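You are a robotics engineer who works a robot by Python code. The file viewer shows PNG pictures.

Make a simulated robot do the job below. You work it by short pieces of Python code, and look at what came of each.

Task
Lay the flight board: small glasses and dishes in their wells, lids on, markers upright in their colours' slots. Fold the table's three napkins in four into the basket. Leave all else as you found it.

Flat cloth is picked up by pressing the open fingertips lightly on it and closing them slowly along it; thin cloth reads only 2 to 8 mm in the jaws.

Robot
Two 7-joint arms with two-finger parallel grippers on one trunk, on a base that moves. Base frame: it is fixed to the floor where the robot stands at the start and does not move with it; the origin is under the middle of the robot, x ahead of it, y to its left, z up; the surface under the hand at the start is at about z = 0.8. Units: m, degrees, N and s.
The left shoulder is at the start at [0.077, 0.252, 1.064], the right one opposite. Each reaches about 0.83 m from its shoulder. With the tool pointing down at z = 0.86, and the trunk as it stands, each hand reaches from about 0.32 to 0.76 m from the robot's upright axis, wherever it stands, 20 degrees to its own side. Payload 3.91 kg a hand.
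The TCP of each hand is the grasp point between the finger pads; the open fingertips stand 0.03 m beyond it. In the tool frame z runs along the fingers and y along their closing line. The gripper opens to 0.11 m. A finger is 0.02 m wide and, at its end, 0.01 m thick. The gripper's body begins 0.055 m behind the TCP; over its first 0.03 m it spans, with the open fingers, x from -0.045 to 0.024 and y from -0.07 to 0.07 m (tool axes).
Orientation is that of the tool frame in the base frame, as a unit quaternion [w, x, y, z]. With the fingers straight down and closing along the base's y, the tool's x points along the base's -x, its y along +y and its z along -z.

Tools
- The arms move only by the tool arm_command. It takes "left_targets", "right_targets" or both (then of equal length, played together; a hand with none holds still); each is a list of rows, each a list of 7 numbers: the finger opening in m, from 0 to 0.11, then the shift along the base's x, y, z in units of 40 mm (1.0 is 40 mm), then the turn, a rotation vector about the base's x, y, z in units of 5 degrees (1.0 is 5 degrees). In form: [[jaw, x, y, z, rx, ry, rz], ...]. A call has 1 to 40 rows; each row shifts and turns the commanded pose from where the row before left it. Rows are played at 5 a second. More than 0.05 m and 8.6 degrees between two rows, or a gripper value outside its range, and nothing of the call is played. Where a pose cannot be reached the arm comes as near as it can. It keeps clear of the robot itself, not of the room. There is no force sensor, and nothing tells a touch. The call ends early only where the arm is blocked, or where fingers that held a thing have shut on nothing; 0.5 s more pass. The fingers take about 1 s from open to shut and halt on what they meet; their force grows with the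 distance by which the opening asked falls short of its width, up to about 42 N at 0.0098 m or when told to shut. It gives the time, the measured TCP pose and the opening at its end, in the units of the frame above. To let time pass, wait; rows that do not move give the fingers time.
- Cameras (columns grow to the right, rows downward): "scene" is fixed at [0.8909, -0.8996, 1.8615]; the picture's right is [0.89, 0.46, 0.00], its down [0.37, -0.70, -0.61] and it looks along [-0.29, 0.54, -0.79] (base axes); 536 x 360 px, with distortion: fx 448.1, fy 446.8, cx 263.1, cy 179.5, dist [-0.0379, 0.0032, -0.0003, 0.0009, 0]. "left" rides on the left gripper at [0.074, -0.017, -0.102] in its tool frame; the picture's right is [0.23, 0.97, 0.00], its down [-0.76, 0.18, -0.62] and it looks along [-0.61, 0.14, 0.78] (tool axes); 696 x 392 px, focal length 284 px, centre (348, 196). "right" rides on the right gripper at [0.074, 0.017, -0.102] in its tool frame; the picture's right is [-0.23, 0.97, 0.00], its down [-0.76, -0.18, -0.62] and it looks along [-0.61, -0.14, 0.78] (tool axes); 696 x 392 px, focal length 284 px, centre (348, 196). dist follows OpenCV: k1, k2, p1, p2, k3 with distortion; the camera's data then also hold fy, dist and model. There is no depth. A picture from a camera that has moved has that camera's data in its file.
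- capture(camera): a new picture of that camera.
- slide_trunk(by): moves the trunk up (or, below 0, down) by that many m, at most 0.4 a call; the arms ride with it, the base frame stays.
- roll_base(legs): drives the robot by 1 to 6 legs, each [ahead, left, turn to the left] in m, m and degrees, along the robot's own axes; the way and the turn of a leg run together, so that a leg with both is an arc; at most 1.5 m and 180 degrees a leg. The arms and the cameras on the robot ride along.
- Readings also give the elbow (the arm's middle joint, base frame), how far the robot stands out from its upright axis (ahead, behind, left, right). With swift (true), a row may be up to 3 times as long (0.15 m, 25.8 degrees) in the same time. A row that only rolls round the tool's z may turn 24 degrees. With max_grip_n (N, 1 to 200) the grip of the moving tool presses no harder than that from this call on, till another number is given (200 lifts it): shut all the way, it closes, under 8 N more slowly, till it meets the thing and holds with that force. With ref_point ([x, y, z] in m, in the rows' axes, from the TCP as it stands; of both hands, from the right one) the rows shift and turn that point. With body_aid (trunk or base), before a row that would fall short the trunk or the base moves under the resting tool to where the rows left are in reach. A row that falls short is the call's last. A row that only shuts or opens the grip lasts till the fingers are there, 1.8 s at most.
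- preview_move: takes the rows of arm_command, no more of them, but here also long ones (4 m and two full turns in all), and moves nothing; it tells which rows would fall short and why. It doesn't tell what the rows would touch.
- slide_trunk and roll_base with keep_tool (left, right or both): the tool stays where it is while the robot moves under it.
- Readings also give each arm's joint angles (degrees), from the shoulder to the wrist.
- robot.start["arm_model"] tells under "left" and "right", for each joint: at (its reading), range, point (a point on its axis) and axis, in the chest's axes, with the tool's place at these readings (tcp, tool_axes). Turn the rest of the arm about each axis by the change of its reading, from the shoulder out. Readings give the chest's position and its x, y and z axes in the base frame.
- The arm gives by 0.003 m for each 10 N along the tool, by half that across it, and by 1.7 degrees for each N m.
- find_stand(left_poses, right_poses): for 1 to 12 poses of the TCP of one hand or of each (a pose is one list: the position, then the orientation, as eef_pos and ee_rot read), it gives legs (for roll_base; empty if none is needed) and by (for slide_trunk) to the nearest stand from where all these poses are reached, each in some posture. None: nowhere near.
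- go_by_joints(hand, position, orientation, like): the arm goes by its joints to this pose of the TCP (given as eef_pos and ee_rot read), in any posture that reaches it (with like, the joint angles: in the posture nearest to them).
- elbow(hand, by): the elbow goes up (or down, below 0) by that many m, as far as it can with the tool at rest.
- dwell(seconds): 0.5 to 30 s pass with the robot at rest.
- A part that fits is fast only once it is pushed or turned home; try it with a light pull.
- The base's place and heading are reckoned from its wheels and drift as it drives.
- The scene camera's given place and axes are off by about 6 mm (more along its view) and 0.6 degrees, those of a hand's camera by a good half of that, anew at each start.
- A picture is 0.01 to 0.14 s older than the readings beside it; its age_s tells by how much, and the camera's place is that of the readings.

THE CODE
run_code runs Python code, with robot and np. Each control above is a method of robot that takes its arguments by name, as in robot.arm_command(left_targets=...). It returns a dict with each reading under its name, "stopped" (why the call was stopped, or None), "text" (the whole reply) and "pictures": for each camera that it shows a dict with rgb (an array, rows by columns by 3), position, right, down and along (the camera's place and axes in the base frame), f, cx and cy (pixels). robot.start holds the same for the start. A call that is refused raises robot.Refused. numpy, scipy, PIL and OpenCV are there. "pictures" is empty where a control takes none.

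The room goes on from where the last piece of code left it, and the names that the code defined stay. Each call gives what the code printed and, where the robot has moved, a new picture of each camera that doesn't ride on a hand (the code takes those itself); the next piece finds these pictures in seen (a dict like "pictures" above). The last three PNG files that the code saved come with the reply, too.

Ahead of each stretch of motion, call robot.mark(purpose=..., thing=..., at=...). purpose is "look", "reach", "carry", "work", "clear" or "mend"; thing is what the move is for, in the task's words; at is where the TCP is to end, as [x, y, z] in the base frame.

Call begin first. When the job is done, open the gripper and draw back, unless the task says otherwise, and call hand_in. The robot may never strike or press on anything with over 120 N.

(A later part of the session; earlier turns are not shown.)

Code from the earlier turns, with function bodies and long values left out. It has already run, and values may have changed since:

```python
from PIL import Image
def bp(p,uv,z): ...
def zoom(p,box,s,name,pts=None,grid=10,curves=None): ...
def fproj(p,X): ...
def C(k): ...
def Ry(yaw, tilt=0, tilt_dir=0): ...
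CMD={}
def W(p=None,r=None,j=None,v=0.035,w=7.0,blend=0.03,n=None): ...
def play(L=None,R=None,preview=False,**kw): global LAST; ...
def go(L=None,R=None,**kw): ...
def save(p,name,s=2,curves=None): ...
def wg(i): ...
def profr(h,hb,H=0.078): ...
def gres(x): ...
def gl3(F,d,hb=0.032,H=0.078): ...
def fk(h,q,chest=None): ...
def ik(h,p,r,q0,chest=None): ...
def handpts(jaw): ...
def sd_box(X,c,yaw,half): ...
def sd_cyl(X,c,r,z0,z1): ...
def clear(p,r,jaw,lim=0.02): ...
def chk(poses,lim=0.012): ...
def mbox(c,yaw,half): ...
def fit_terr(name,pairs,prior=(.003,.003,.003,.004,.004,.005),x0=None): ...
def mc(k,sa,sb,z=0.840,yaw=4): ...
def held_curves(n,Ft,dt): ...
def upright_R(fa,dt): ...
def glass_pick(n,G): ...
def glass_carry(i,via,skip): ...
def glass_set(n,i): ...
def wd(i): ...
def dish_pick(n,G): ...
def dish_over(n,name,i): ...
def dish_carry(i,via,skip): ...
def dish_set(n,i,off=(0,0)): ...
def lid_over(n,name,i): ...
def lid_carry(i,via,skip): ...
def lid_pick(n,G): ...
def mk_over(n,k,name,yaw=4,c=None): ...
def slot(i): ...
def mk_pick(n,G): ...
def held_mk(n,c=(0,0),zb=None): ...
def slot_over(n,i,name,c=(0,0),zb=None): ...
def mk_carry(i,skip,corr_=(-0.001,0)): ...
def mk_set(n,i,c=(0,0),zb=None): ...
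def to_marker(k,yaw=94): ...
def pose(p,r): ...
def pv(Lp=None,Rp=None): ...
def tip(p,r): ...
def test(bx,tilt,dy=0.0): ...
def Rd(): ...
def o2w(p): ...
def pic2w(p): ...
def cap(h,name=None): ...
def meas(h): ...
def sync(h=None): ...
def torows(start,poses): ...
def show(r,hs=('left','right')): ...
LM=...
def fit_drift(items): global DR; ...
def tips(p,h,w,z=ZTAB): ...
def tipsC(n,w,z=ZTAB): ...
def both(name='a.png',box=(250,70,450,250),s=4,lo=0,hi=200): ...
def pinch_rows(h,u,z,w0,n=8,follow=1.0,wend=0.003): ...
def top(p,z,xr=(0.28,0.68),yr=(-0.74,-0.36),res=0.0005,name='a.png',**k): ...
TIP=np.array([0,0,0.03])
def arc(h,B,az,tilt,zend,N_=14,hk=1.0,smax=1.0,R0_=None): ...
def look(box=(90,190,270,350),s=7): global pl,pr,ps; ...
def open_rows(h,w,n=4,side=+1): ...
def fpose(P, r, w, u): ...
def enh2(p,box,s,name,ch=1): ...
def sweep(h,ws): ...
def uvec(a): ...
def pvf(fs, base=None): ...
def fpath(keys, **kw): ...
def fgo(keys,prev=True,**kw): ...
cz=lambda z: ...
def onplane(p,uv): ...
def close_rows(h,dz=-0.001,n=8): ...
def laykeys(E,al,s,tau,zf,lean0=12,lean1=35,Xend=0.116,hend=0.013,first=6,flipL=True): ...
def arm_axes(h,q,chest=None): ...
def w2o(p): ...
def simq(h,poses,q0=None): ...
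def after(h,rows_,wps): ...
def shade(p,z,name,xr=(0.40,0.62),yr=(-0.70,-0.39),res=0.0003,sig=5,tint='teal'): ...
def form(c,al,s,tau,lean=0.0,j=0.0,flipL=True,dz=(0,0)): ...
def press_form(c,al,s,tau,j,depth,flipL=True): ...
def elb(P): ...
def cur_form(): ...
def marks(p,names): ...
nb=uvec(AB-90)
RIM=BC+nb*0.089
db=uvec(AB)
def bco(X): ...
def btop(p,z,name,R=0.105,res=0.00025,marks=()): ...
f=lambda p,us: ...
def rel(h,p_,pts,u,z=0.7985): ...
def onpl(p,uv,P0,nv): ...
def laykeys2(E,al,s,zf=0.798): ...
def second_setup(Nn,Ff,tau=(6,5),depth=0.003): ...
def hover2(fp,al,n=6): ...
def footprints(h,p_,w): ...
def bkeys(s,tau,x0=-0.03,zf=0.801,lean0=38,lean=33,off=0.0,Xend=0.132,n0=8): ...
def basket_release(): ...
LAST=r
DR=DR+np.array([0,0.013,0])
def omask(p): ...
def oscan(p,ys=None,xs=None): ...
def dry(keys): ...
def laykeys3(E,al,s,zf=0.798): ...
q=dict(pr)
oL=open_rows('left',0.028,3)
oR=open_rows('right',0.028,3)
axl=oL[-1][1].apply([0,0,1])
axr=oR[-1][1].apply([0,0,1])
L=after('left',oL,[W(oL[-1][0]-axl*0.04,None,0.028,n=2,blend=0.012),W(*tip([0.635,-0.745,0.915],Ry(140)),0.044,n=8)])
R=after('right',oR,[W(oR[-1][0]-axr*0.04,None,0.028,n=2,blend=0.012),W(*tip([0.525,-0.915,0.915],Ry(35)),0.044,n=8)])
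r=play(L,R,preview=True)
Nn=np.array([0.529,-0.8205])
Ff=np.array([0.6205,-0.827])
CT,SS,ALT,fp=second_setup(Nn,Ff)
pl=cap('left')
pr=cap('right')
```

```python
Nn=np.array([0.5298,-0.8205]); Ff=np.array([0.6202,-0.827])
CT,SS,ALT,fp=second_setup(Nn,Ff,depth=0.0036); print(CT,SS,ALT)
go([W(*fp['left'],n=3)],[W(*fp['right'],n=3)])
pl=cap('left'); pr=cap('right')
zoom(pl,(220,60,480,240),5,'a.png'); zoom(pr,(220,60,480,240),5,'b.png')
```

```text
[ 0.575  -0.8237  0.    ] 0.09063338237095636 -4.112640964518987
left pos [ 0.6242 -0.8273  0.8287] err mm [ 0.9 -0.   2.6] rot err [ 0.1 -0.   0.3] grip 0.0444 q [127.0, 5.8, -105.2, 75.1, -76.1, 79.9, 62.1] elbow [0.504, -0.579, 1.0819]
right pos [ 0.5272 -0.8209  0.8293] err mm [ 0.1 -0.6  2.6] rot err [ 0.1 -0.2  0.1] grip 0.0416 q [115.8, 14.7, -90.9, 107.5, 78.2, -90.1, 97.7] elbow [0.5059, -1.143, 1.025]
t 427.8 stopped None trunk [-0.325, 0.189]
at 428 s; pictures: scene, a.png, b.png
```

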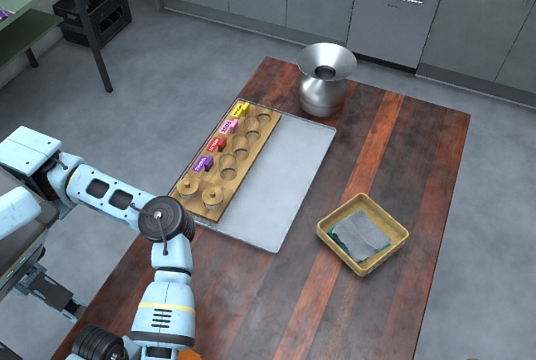

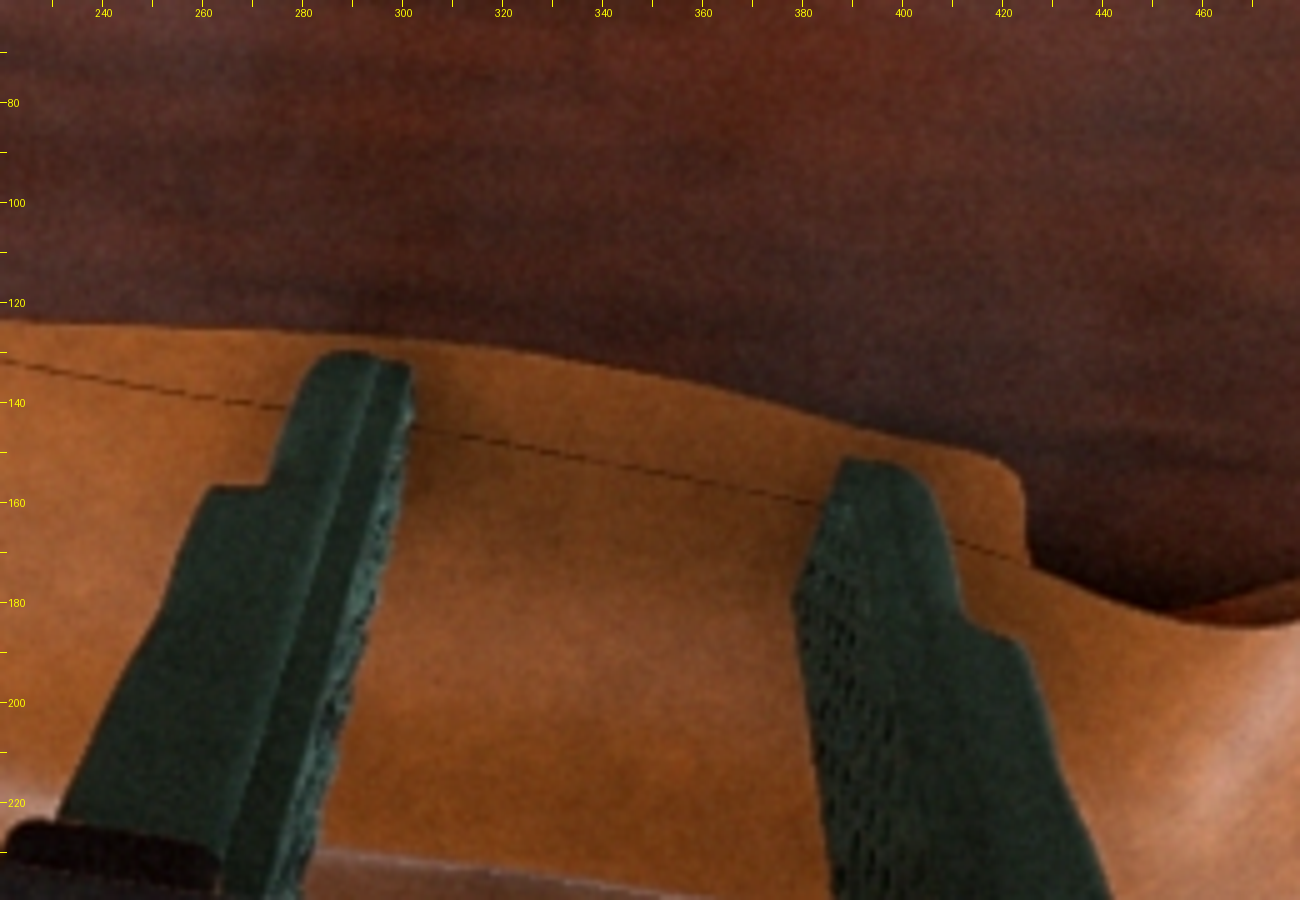

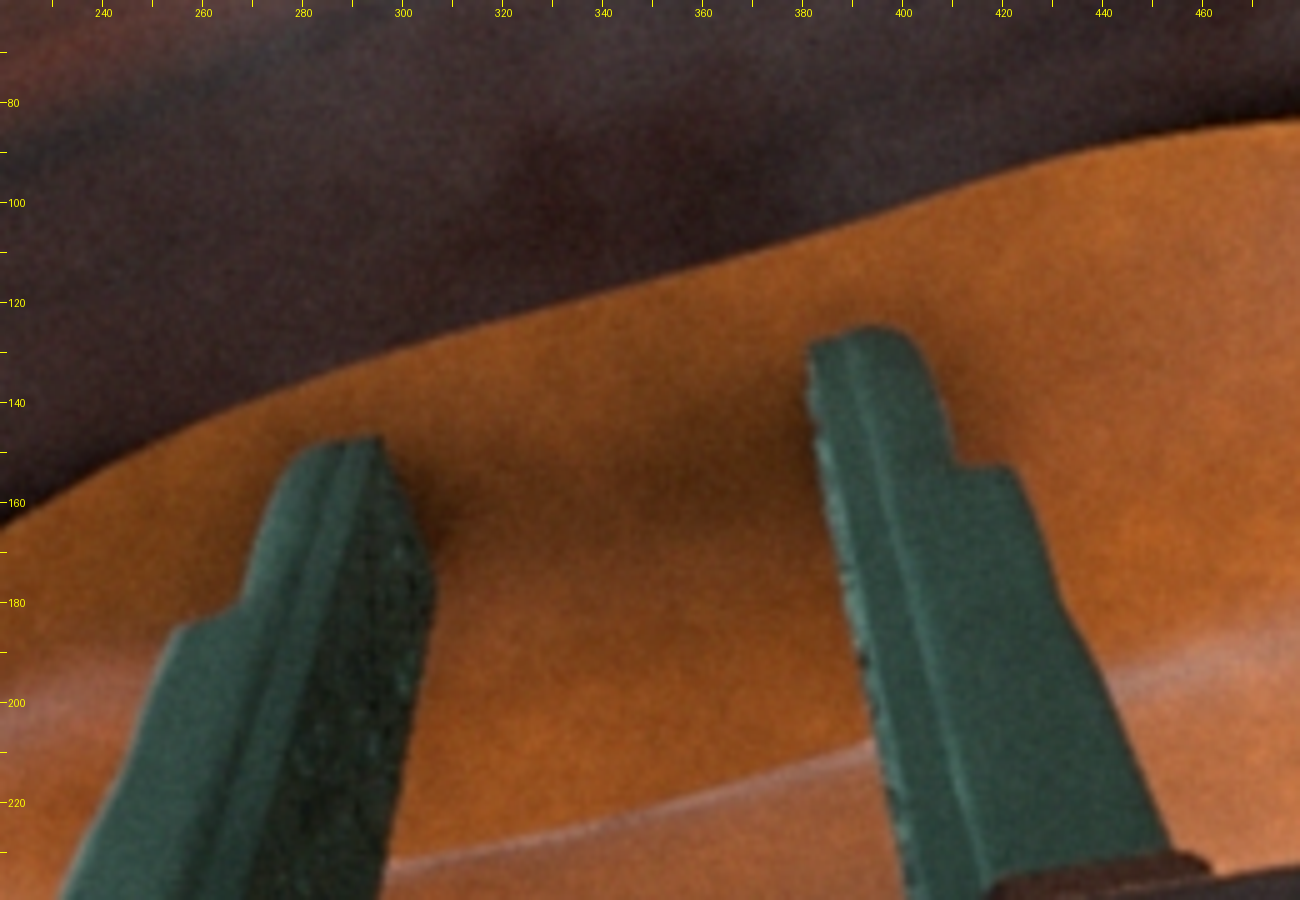

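```python
robot.mark(purpose='work',thing='orange napkin',at=[0.622,-0.847,0.828])
n_=uvec(ALT+90)
PLW=pinch_rows('left',n_[:2],CMD['left'][0][2]-0.0004,0.044,n=10,follow=-1)[:-1]; PRW=pinch_rows('right',n_[:2],CMD['right'][0][2]-0.0004,0.044,n=10,follow=-1)[:-1]
play(PLW[:5],PRW[:5])
pl=cap('left'); pr=cap('right')
zoom(pl,(220,60,480,240),5,'a.png'); zoom(pr,(220,60,480,240),5,'b.png')
```

```text
left pos [ 0.6229 -0.8375  0.8286] err mm [0.4 0.7 2.9] rot err [ 0.1 -0.3  0.1] grip 0.0216 q [126.8, 4.2, -105.1, 73.9, -76.2, 80.0, 62.3] elbow [0.5039, -0.5881, 1.0811]
right pos [ 0.5264 -0.8307  0.8294] err mm [0.  0.6 3.1] rot err [ 0.2 -0.2 -0. ] grip 0.022 q [115.6, 16.5, -90.8, 109.1, 78.1, -90.1, 97.5] elbow [0.504, -1.153, 1.0242]
t 429.2 stopped None trunk [-0.325, 0.189]
at 429 s; pictures: scene, a.png, b.png
```

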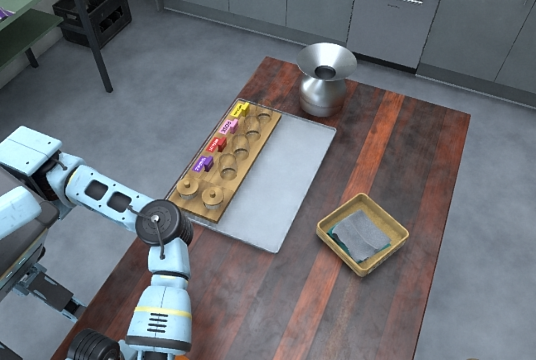

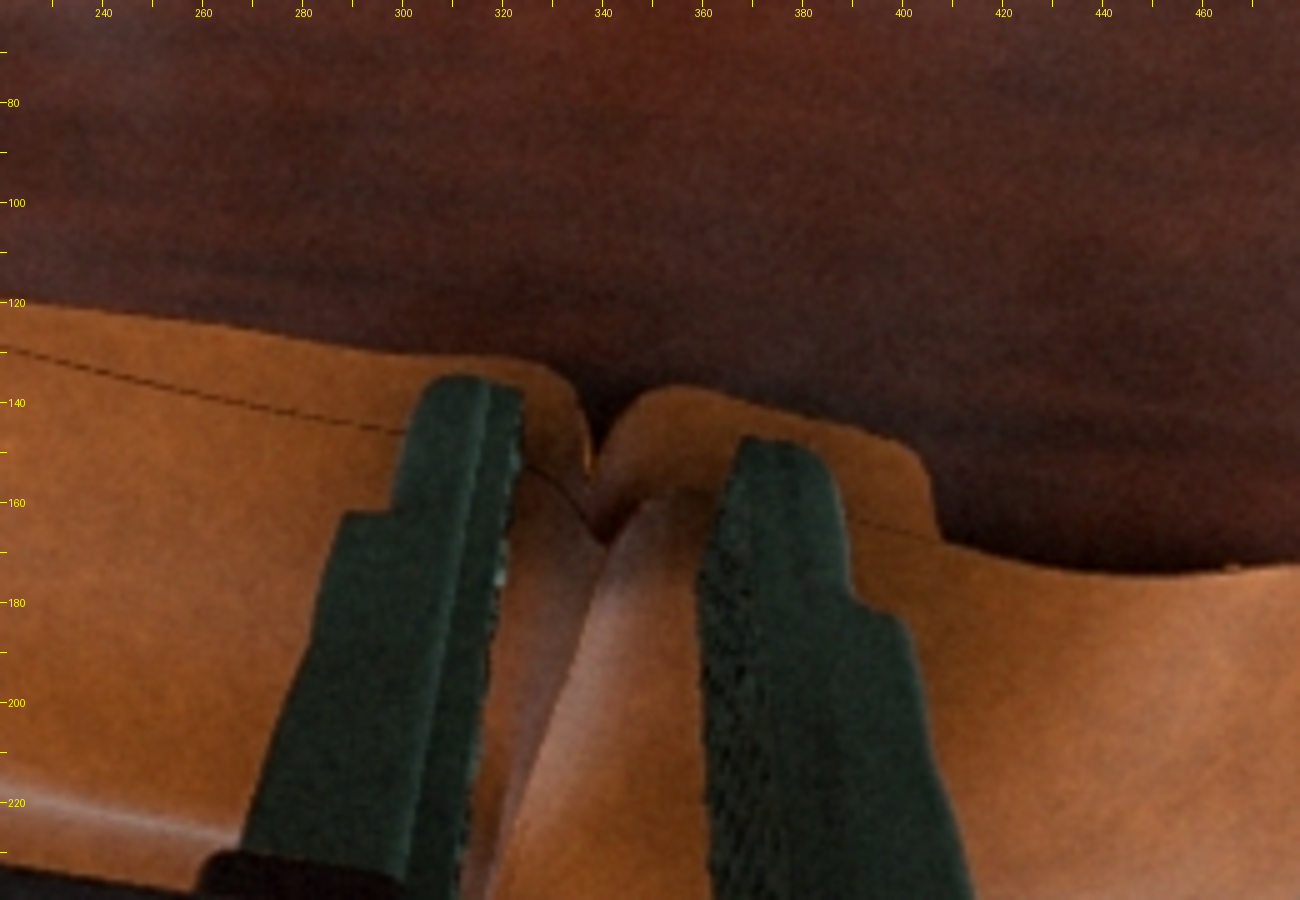

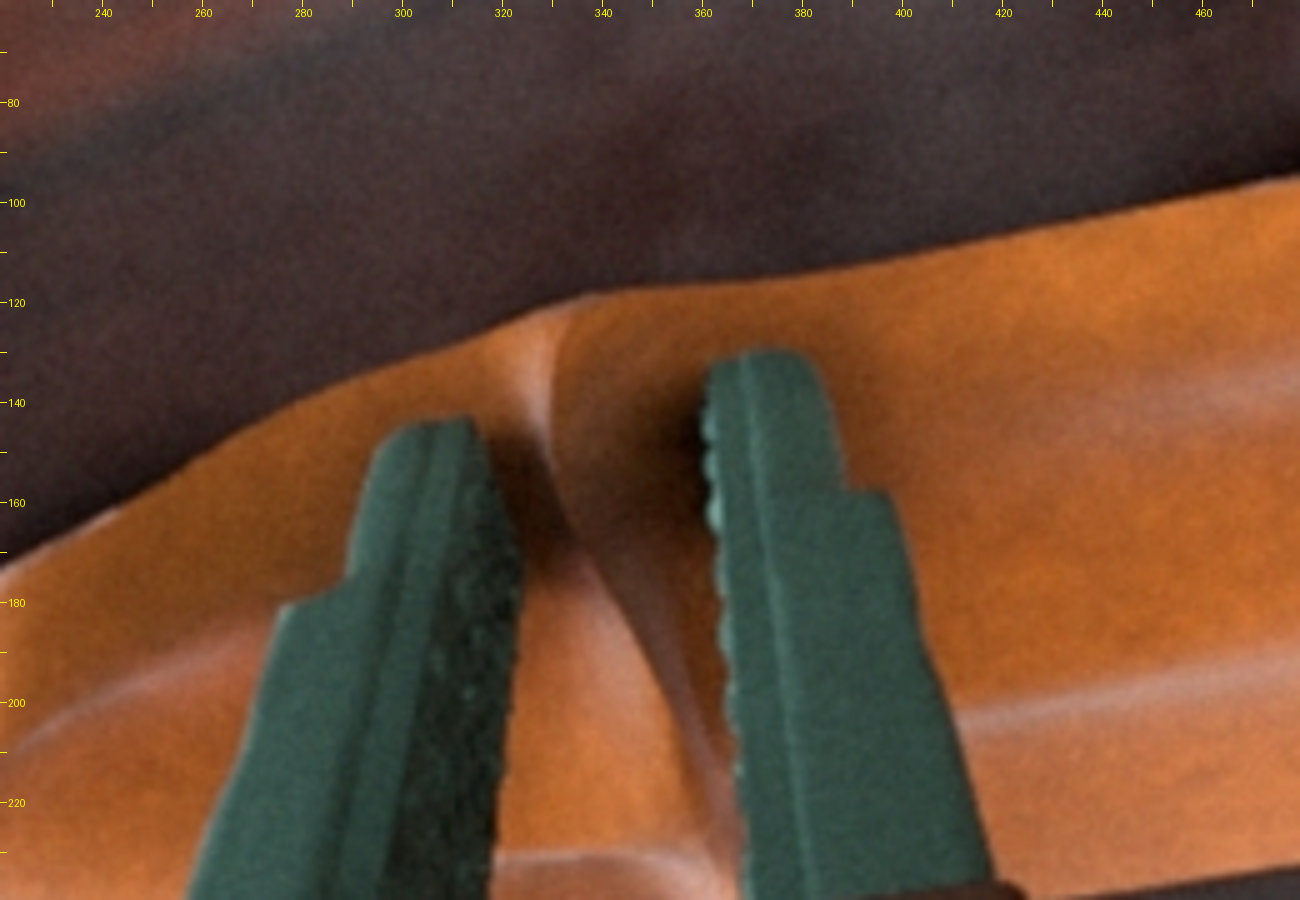

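```python
play(PLW[5:],PRW[5:])
pl=cap('left'); pr=cap('right')
zoom(pl,(120,40,580,280),3,'a.png',grid=20); zoom(pr,(120,40,580,280),3,'b.png',grid=20)
```

```text
left pos [ 0.6218 -0.8477  0.8288] err mm [-0.   0.   3.1] rot err [ 0.1 -0.3  0.2] grip 0.002 q [126.6, 2.6, -104.9, 72.6, -76.1, 80.1, 62.7] elbow [0.504, -0.5971, 1.0801]
right pos [ 0.526  -0.8404  0.8294] err mm [0.3 0.4 3.1] rot err [ 0.2 -0.3 -0.2] grip 0.002 q [115.5, 18.2, -90.7, 110.6, 77.8, -90.1, 97.6] elbow [0.5019, -1.1632, 1.024]
t 431.2 stopped None trunk [-0.325, 0.189]
at 431 s; pictures: scene, a.png, b.png
```

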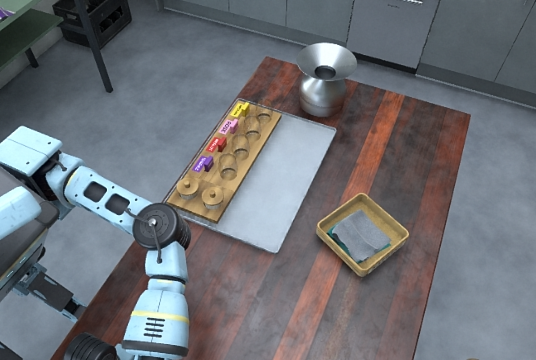

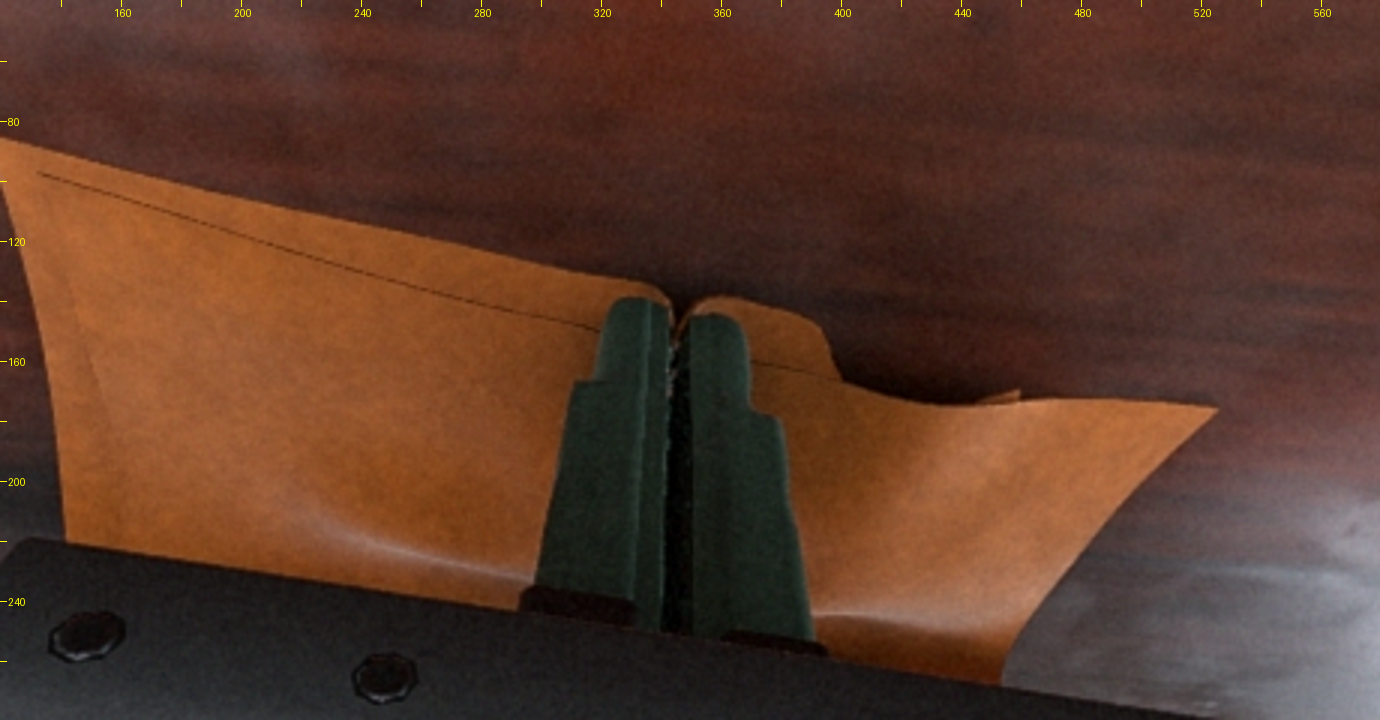

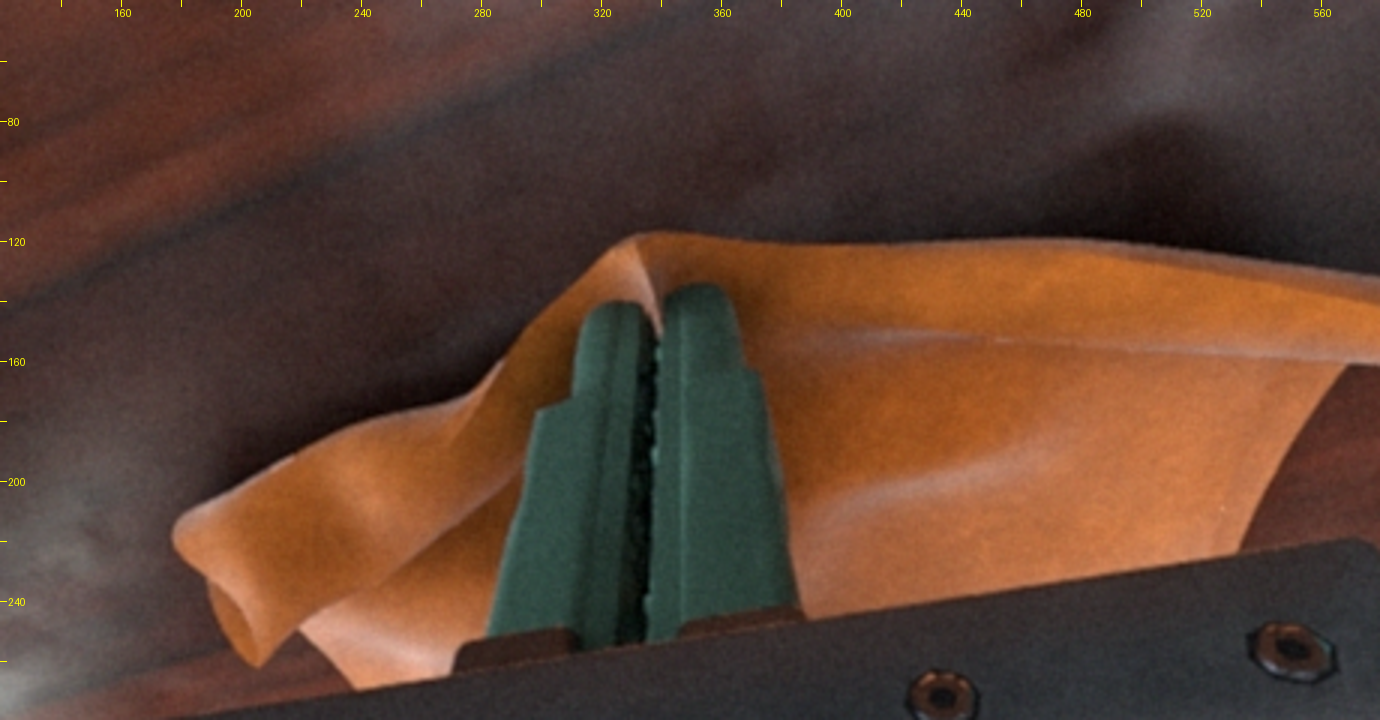

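```python
TAU=(6,5); c,al0,s_=cur_form(); print(c,al0,s_,SS)
K2=[(form([c[0],c[1],0.82],al0,SS,TAU),2,.005),(form([c[0],c[1],0.975],al0+15,SS,TAU),8,0)]
P=dry(K2)
robot.mark(purpose='work',thing='orange napkin',at=K2[-1][0]['left'][0].round(3).tolist())
fgo(K2)
pl=cap('left'); pr=cap('right')
zoom(pl,(160,0,560,280),3,'a.png',grid=20); zoom(pr,(160,0,560,280),3,'b.png',grid=20)
```

```text
[ 0.5735 -0.8442  0.7961] -4.1126409645189925 0.09063338237095626 0.09063338237095636
left min elbow z 1.085 q7 range 62 75 q6 94 ik err 0.0
right min elbow z 1.029 q7 range 80 97 q6 102 ik err 0.0
every row is in reach
clearances mm {}
clearances mm {}
every row is in reach
left pos [ 0.6208 -0.8348  1.0055] err mm [-0.3  0.3  0.7] rot err [-0. -0.  0.] grip 0.002 q [141.7, 5.4, -95.8, 71.0, -64.7, 94.2, 75.5] elbow [0.4869, -0.5821, 1.1701]
right pos [ 0.5264 -0.8545  1.0051] err mm [-0.  -1.2  0.2] rot err [ 0.1  0.2 -0.1] grip 0.0016 q [134.4, 20.0, -79.8, 108.1, 100.7, -98.9, 79.6] elbow [0.493, -1.1738, 1.1338]
t 433.7 stopped None trunk [-0.325, 0.189]
at 434 s; pictures: scene, a.png, b.png
```

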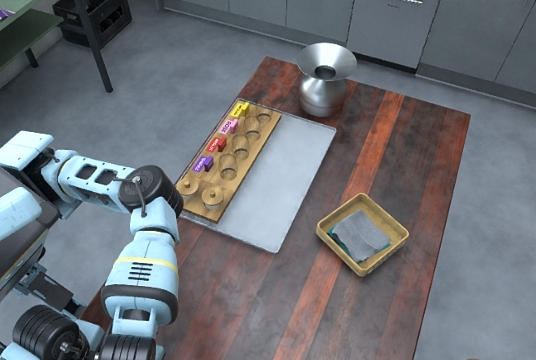

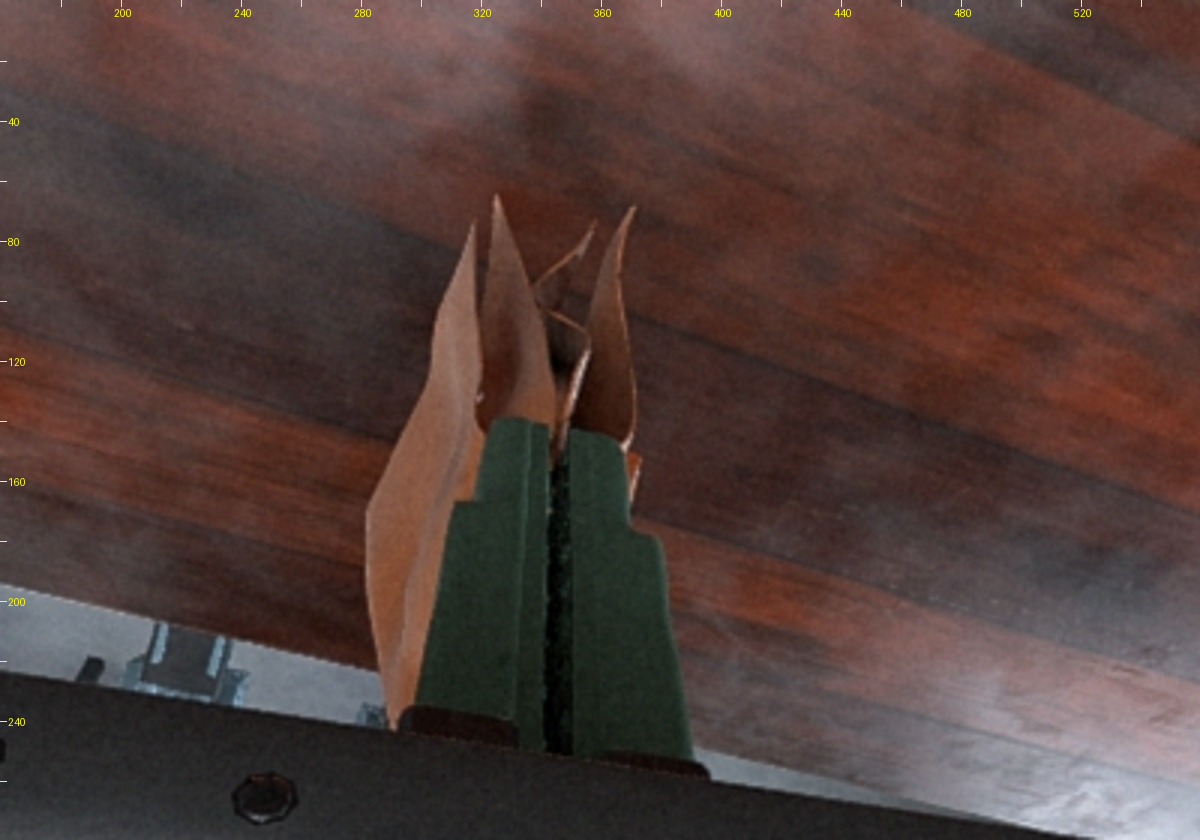

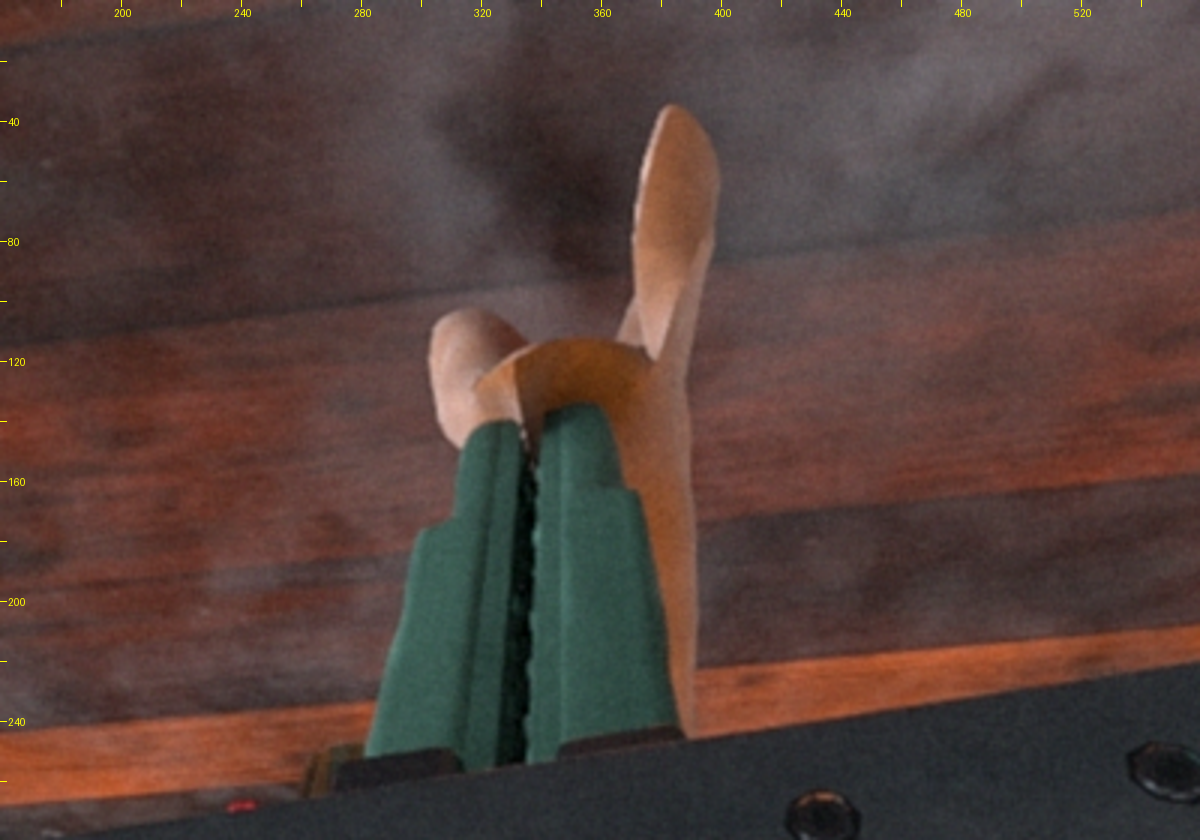

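```python
robot.mark(purpose='carry',thing='orange napkin',at=[0.70,-0.29,1.005])
DRo=DR.copy(); print(o2w(np.r_[LAST['robot x, y, heading'][:2],0]))
r=robot.roll_base(legs=[[0.087,0.54,0]]); LAST=r; print(r['text'])
DR=np.array([-0.0091,0.0043,-0.0089]); 
pl=cap('left'); pr=cap('right'); ps=cap('scene')
bk=np.array([LM['bk_nl'],(0.7305,-0.2775,0.8375)])
zoom(pl,(0,0,696,392),2,'a.png',grid=20,pts=fproj(pl,bk)); zoom(pr,(0,0,696,392),2,'b.png',grid=20,pts=fproj(pr,bk)); zoom(ps,(240,150,440,320),6,'c.png'); print(pl['name'],pr['name'],fproj(pl,bk),fproj(pr,bk)); print(LM)
```

```text
[ 0.0953 -0.8242  0.    ]
t: 439.0
left_eef_pos: [0.7053, -0.2905, 1.0052]
left_ee_rot: [0.005, 0.994, 0.097, -0.052]
left_grip_width: 0.002
left_joint angles: [141.7, 5.4, -95.8, 71.0, -64.7, 94.2, 75.5]
left_elbow: [0.5649, -0.0231, 1.1699]
right_eef_pos: [0.6108, -0.3102, 1.0045]
right_ee_rot: [0.042, -0.096, 0.995, 0.005]
right_grip_width: 0.0016
right_joint angles: [134.4, 20.0, -79.9, 108.1, 100.6, -98.9, 79.7]
right_elbow: [0.5749, -0.6149, 1.1339]
trunk travel left (down, up): [-0.324, 0.19]
robot x, y, heading: [0.1781, -0.2836, 1.2]
stands out: [0.64, 0.31, 0.32, 0.4]
chest position: [0.2367, -0.2836, 1.0722]
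chest axes: [[0.8452, 0.0161, -0.5342], [-0.0188, 0.9998, 0.0005], [0.5341, 0.0096, 0.8454]]
l273 r274 [[ 112.0003 -272.9291]
 [ 345.9794   13.524 ]] [[494.8898 206.718 ]
 [376.972  172.7645]]
{'b_fr': array([ 0.4781, -0.38  ,  0.8174]), 'b_fl': array([0.4493, 0.0794, 0.8174]), 'b_nl': array([0.2899, 0.0694, 0.8174]), 'b_nr': array([ 0.3187, -0.39  ,  0.8174]), 'teal_a': array([ 0.3218, -0.4274,  0.797 ]), 'teal_b': array([ 0.5739, -0.4183,  0.797 ]), 'grey_a': array([ 0.5955, -0.4085,  0.797 ]), 'bk_nl': array([ 0.7958, -0.1228,  0.8375])}
at 439 s; pictures: scene, a.png, b.png, c.png
```

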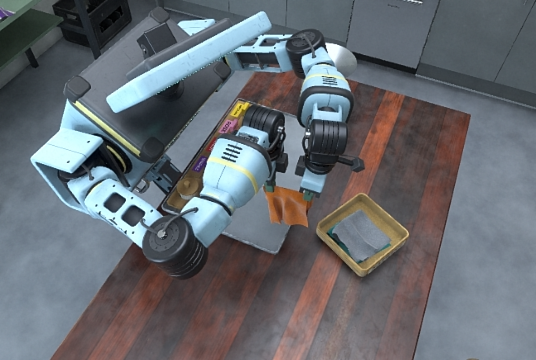

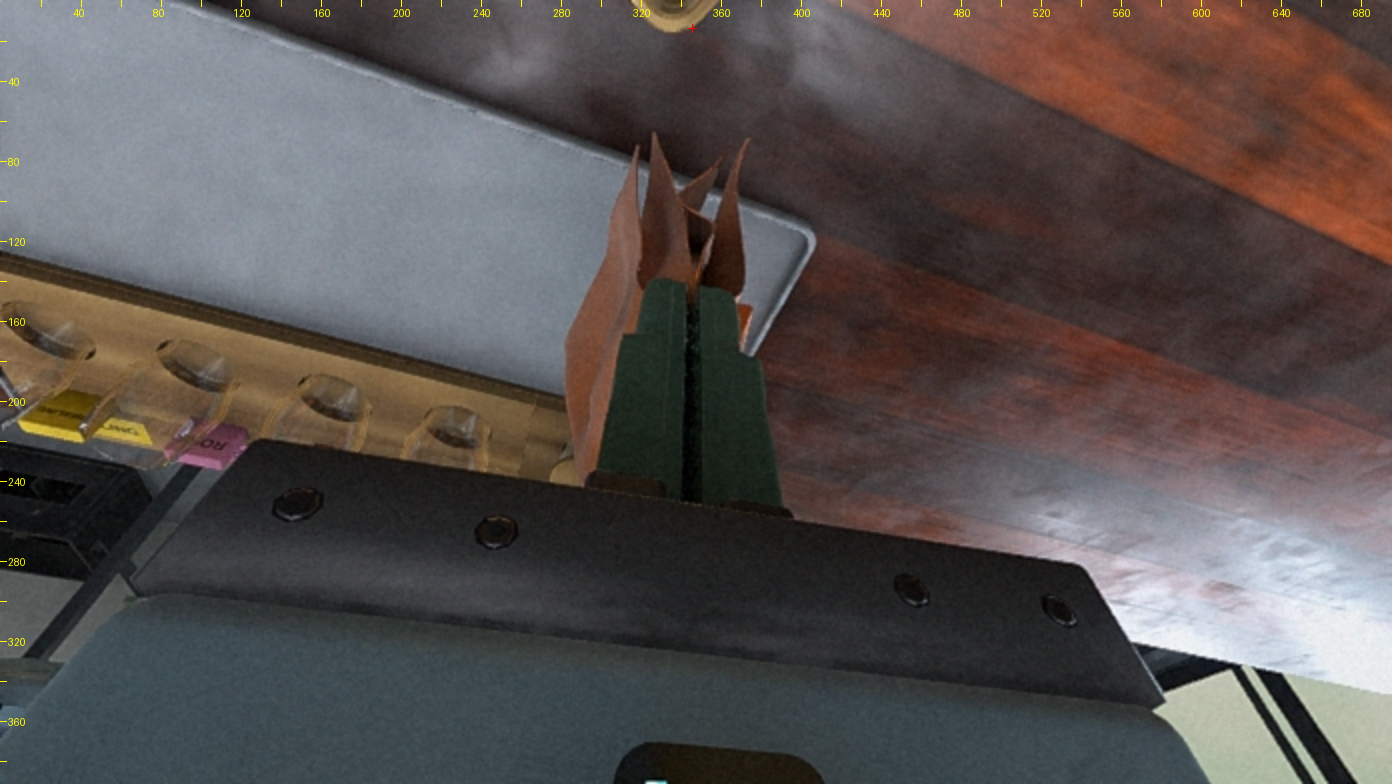

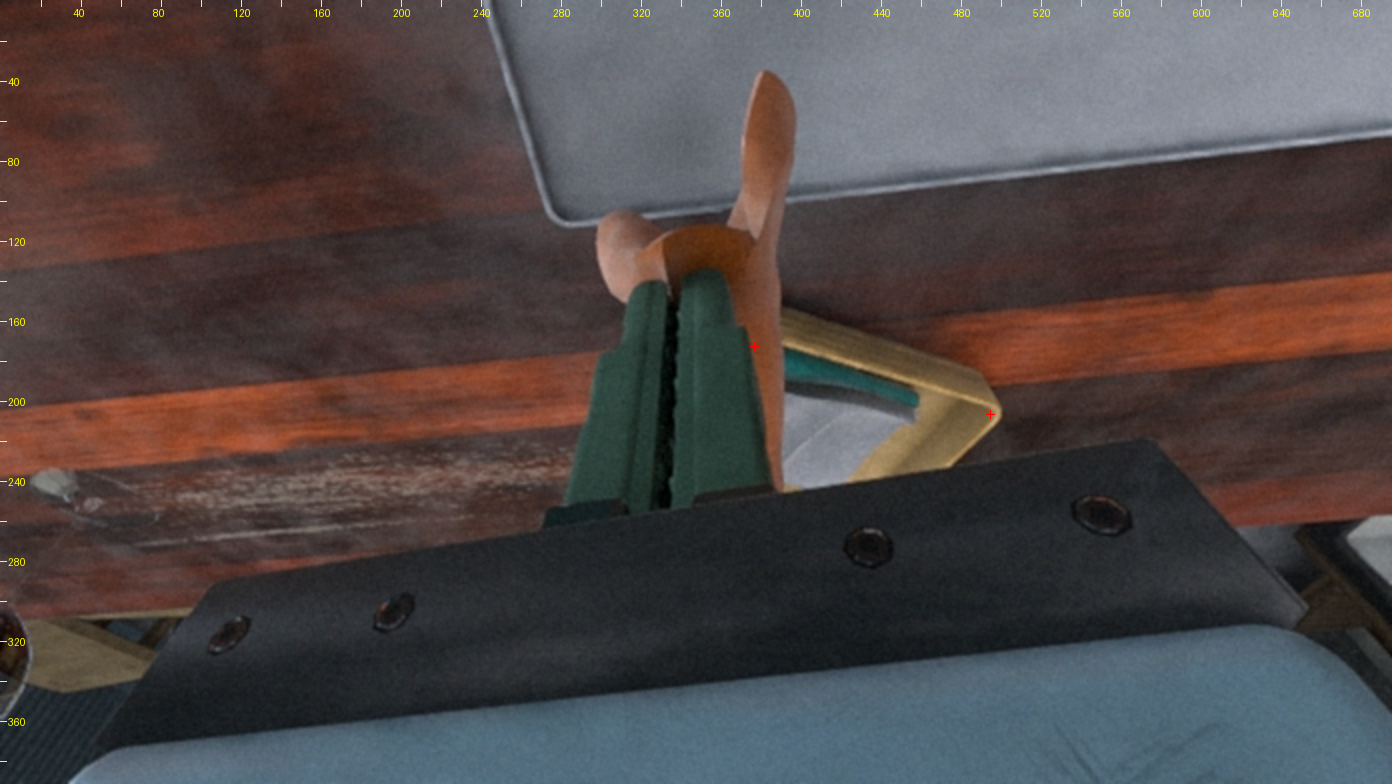

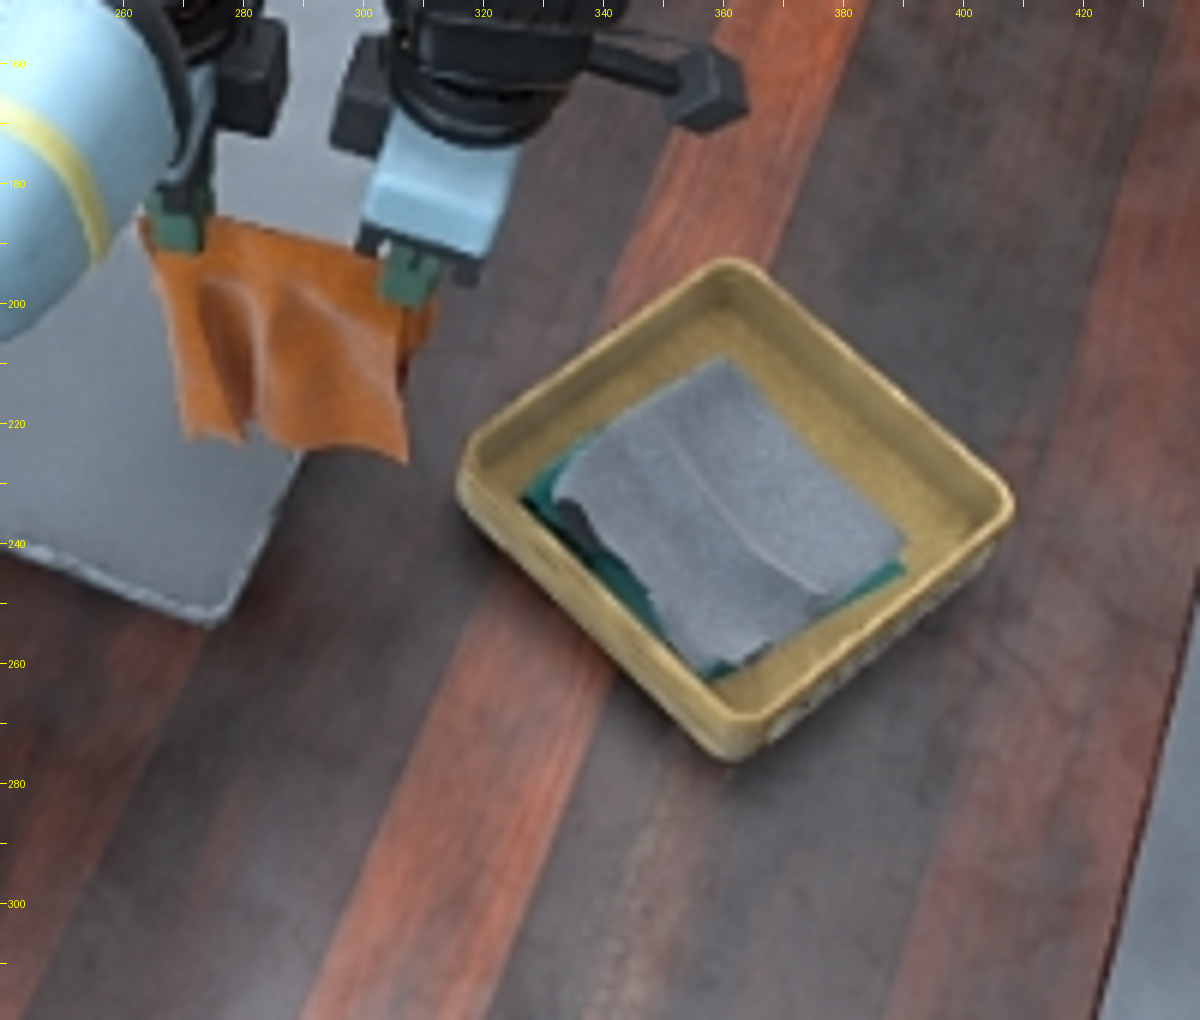

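```python
def crop(p,X,R=25,s=10):
    u,v=fproj(p,X)[0]; b=(int(u)-R,max(int(v)-R,0),int(u)+R,max(int(v)-R,0)+2*R)
    return np.array(zoom(p,b,s,'t.png',pts=[(u,v)]))
ims=[crop(C('l227'),bk[1]),crop(pl,bk[1])]; ims2=[crop(C('r228'),bk[0]),crop(pr,bk[0])]
Image.fromarray(np.vstack([np.hstack(ims),np.hstack(ims2)])).save('a.png')
```

```text
at 439 s; pictures: t.png, a.png
```

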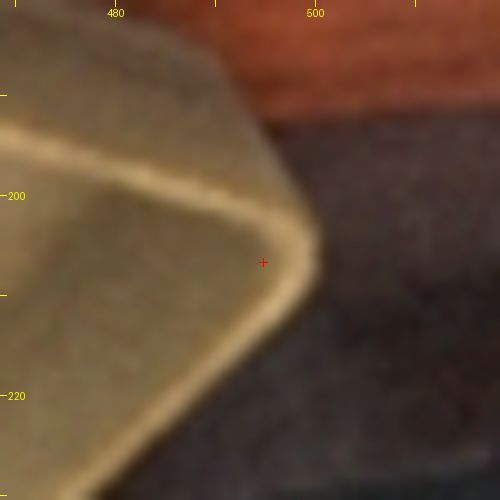

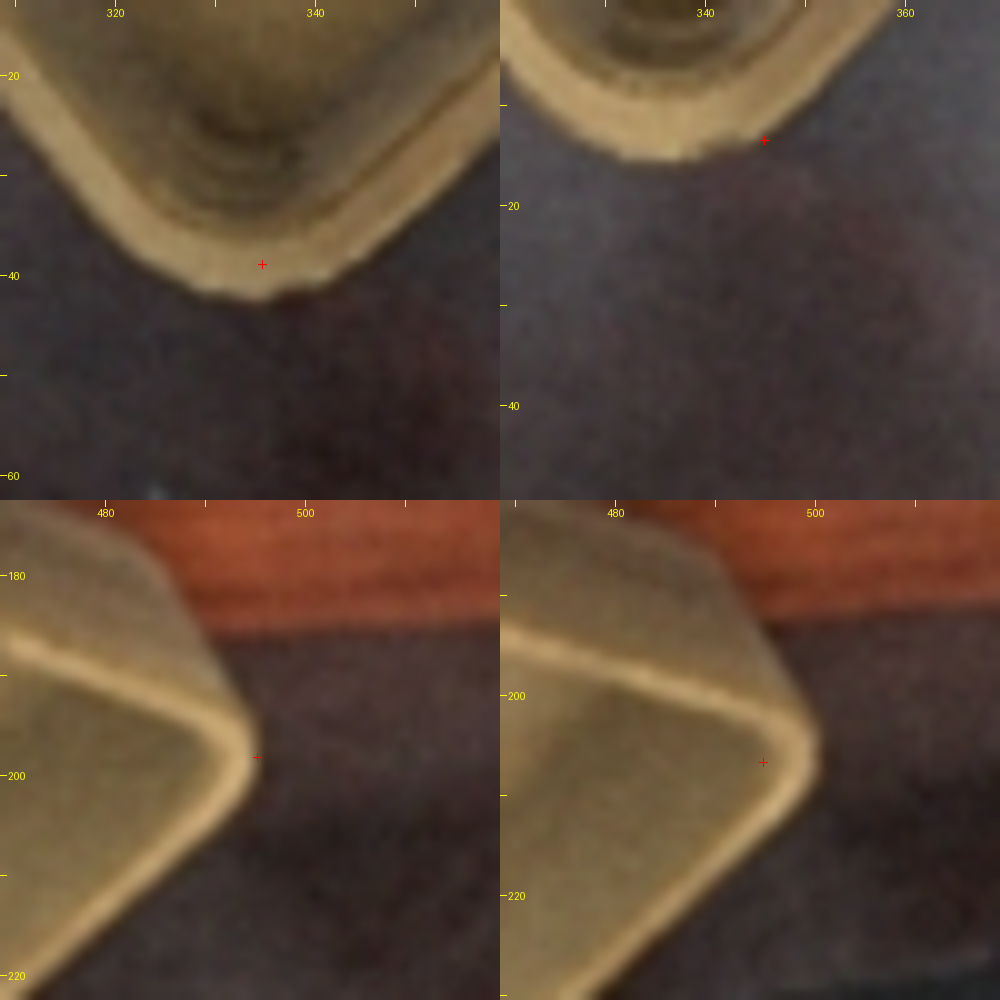

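```python
tc=bp(C('l227'),(396,138),0.812)
fit_drift([('l273',tuple(bk[1]),(336.8,12.0)),('r274','bk_nl',(500.5,205.8)),('l273',tuple(tc),(407,120))]); sync()
for h in CMD: CMD[h][2]=0.0
print(cur_form(),o2w(np.r_[LAST['robot x, y, heading'][:2],0]),RIM,nb,db)
BK=bkeys(SS,TAU,-0.055,zf=0.820,lean0=42,off=0.006,Xend=0.134)
P=dry(BK)
for k in BK: print({h:(k[0][h][0]+k[0][h][1].apply(TIP)).round(3).tolist() for h in k[0]})
btop(ps,0.818,'a.png')
```

```text
drift [-8.0329 -0.9243] -0.6316089040141787 [ 0.5 -0.2  0.2 -0.4 -0.4  0.1]
(array([ 0.6525, -0.3082,  0.975 ]), 11.153760592907144, 0.09086783742867262) [ 0.1731 -0.2861  0.    ] [ 0.9232 -0.2662  0.    ] [ 0.9232 -0.3843  0.    ] [0.3843 0.9232 0.    ]
left min elbow z 1.081 q7 range 77 133 q6 92 ik err 0.0
right min elbow z 1.087 q7 range -18 71 q6 101 ik err 0.0
every row is in reach
{'left': [0.88, -0.195, 0.985], 'right': [0.823, -0.265, 0.985]}
{'left': [0.994, -0.24, 0.972], 'right': [0.959, -0.324, 0.972]}
{'left': [0.994, -0.24, 0.915], 'right': [0.959, -0.324, 0.915]}
{'left': [0.915, -0.207, 0.9], 'right': [0.88, -0.291, 0.9]}
{'left': [0.878, -0.192, 0.876], 'right': [0.843, -0.276, 0.876]}
{'left': [0.846, -0.178, 0.864], 'right': [0.811, -0.262, 0.864]}
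{'left': [0.819, -0.167, 0.838], 'right': [0.784, -0.251, 0.838]}
at 441 s; pictures: scene, a.png
```

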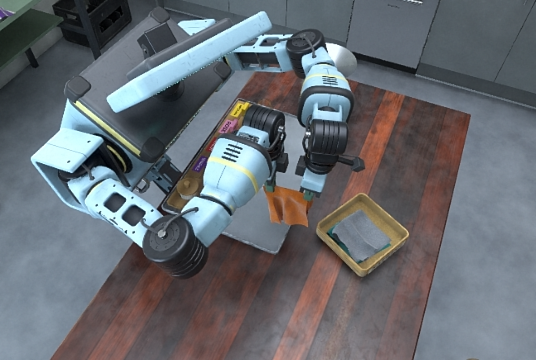

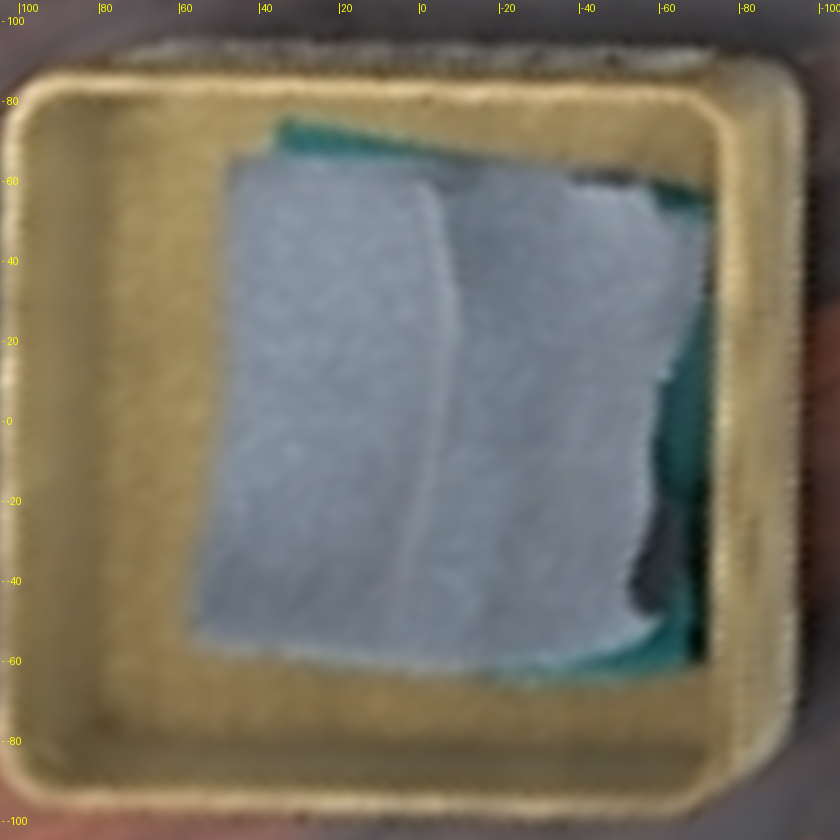

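```python
robot.mark(purpose='carry',thing='orange napkin',at=BK[-1][0]['left'][0].round(3).tolist())
fgo(BK[:4])
pl=cap('left'); pr=cap('right'); ps=cap('scene')
zoom(pl,(160,0,560,280),3,'a.png',grid=20); zoom(pr,(160,0,560,280),3,'b.png',grid=20); zoom(ps,(290,150,450,300),7,'c.png')
```

```text
clearances mm {}
clearances mm {}
every row is in reach
left pos [ 0.9014 -0.1976  0.9246] err mm [ 0.   0.5 -0.4] rot err [-0.  -0.2 -0.1] grip 0.002 q [131.4, 18.4, -103.9, 63.1, -83.5, 51.1, 110.5] elbow [0.5691, 0.0529, 1.107]
right pos [ 0.8645 -0.2866  0.9247] err mm [ 0.2  0.5 -0.4] rot err [-0.1 -0.1 -0.1] grip 0.0016 q [129.6, 0.8, -99.2, 60.8, 68.1, -77.3, -4.4] elbow [0.589, -0.503, 1.0999]
t 445.0 stopped None trunk [-0.324, 0.19]
at 445 s; pictures: scene, a.png, b.png, c.png
```

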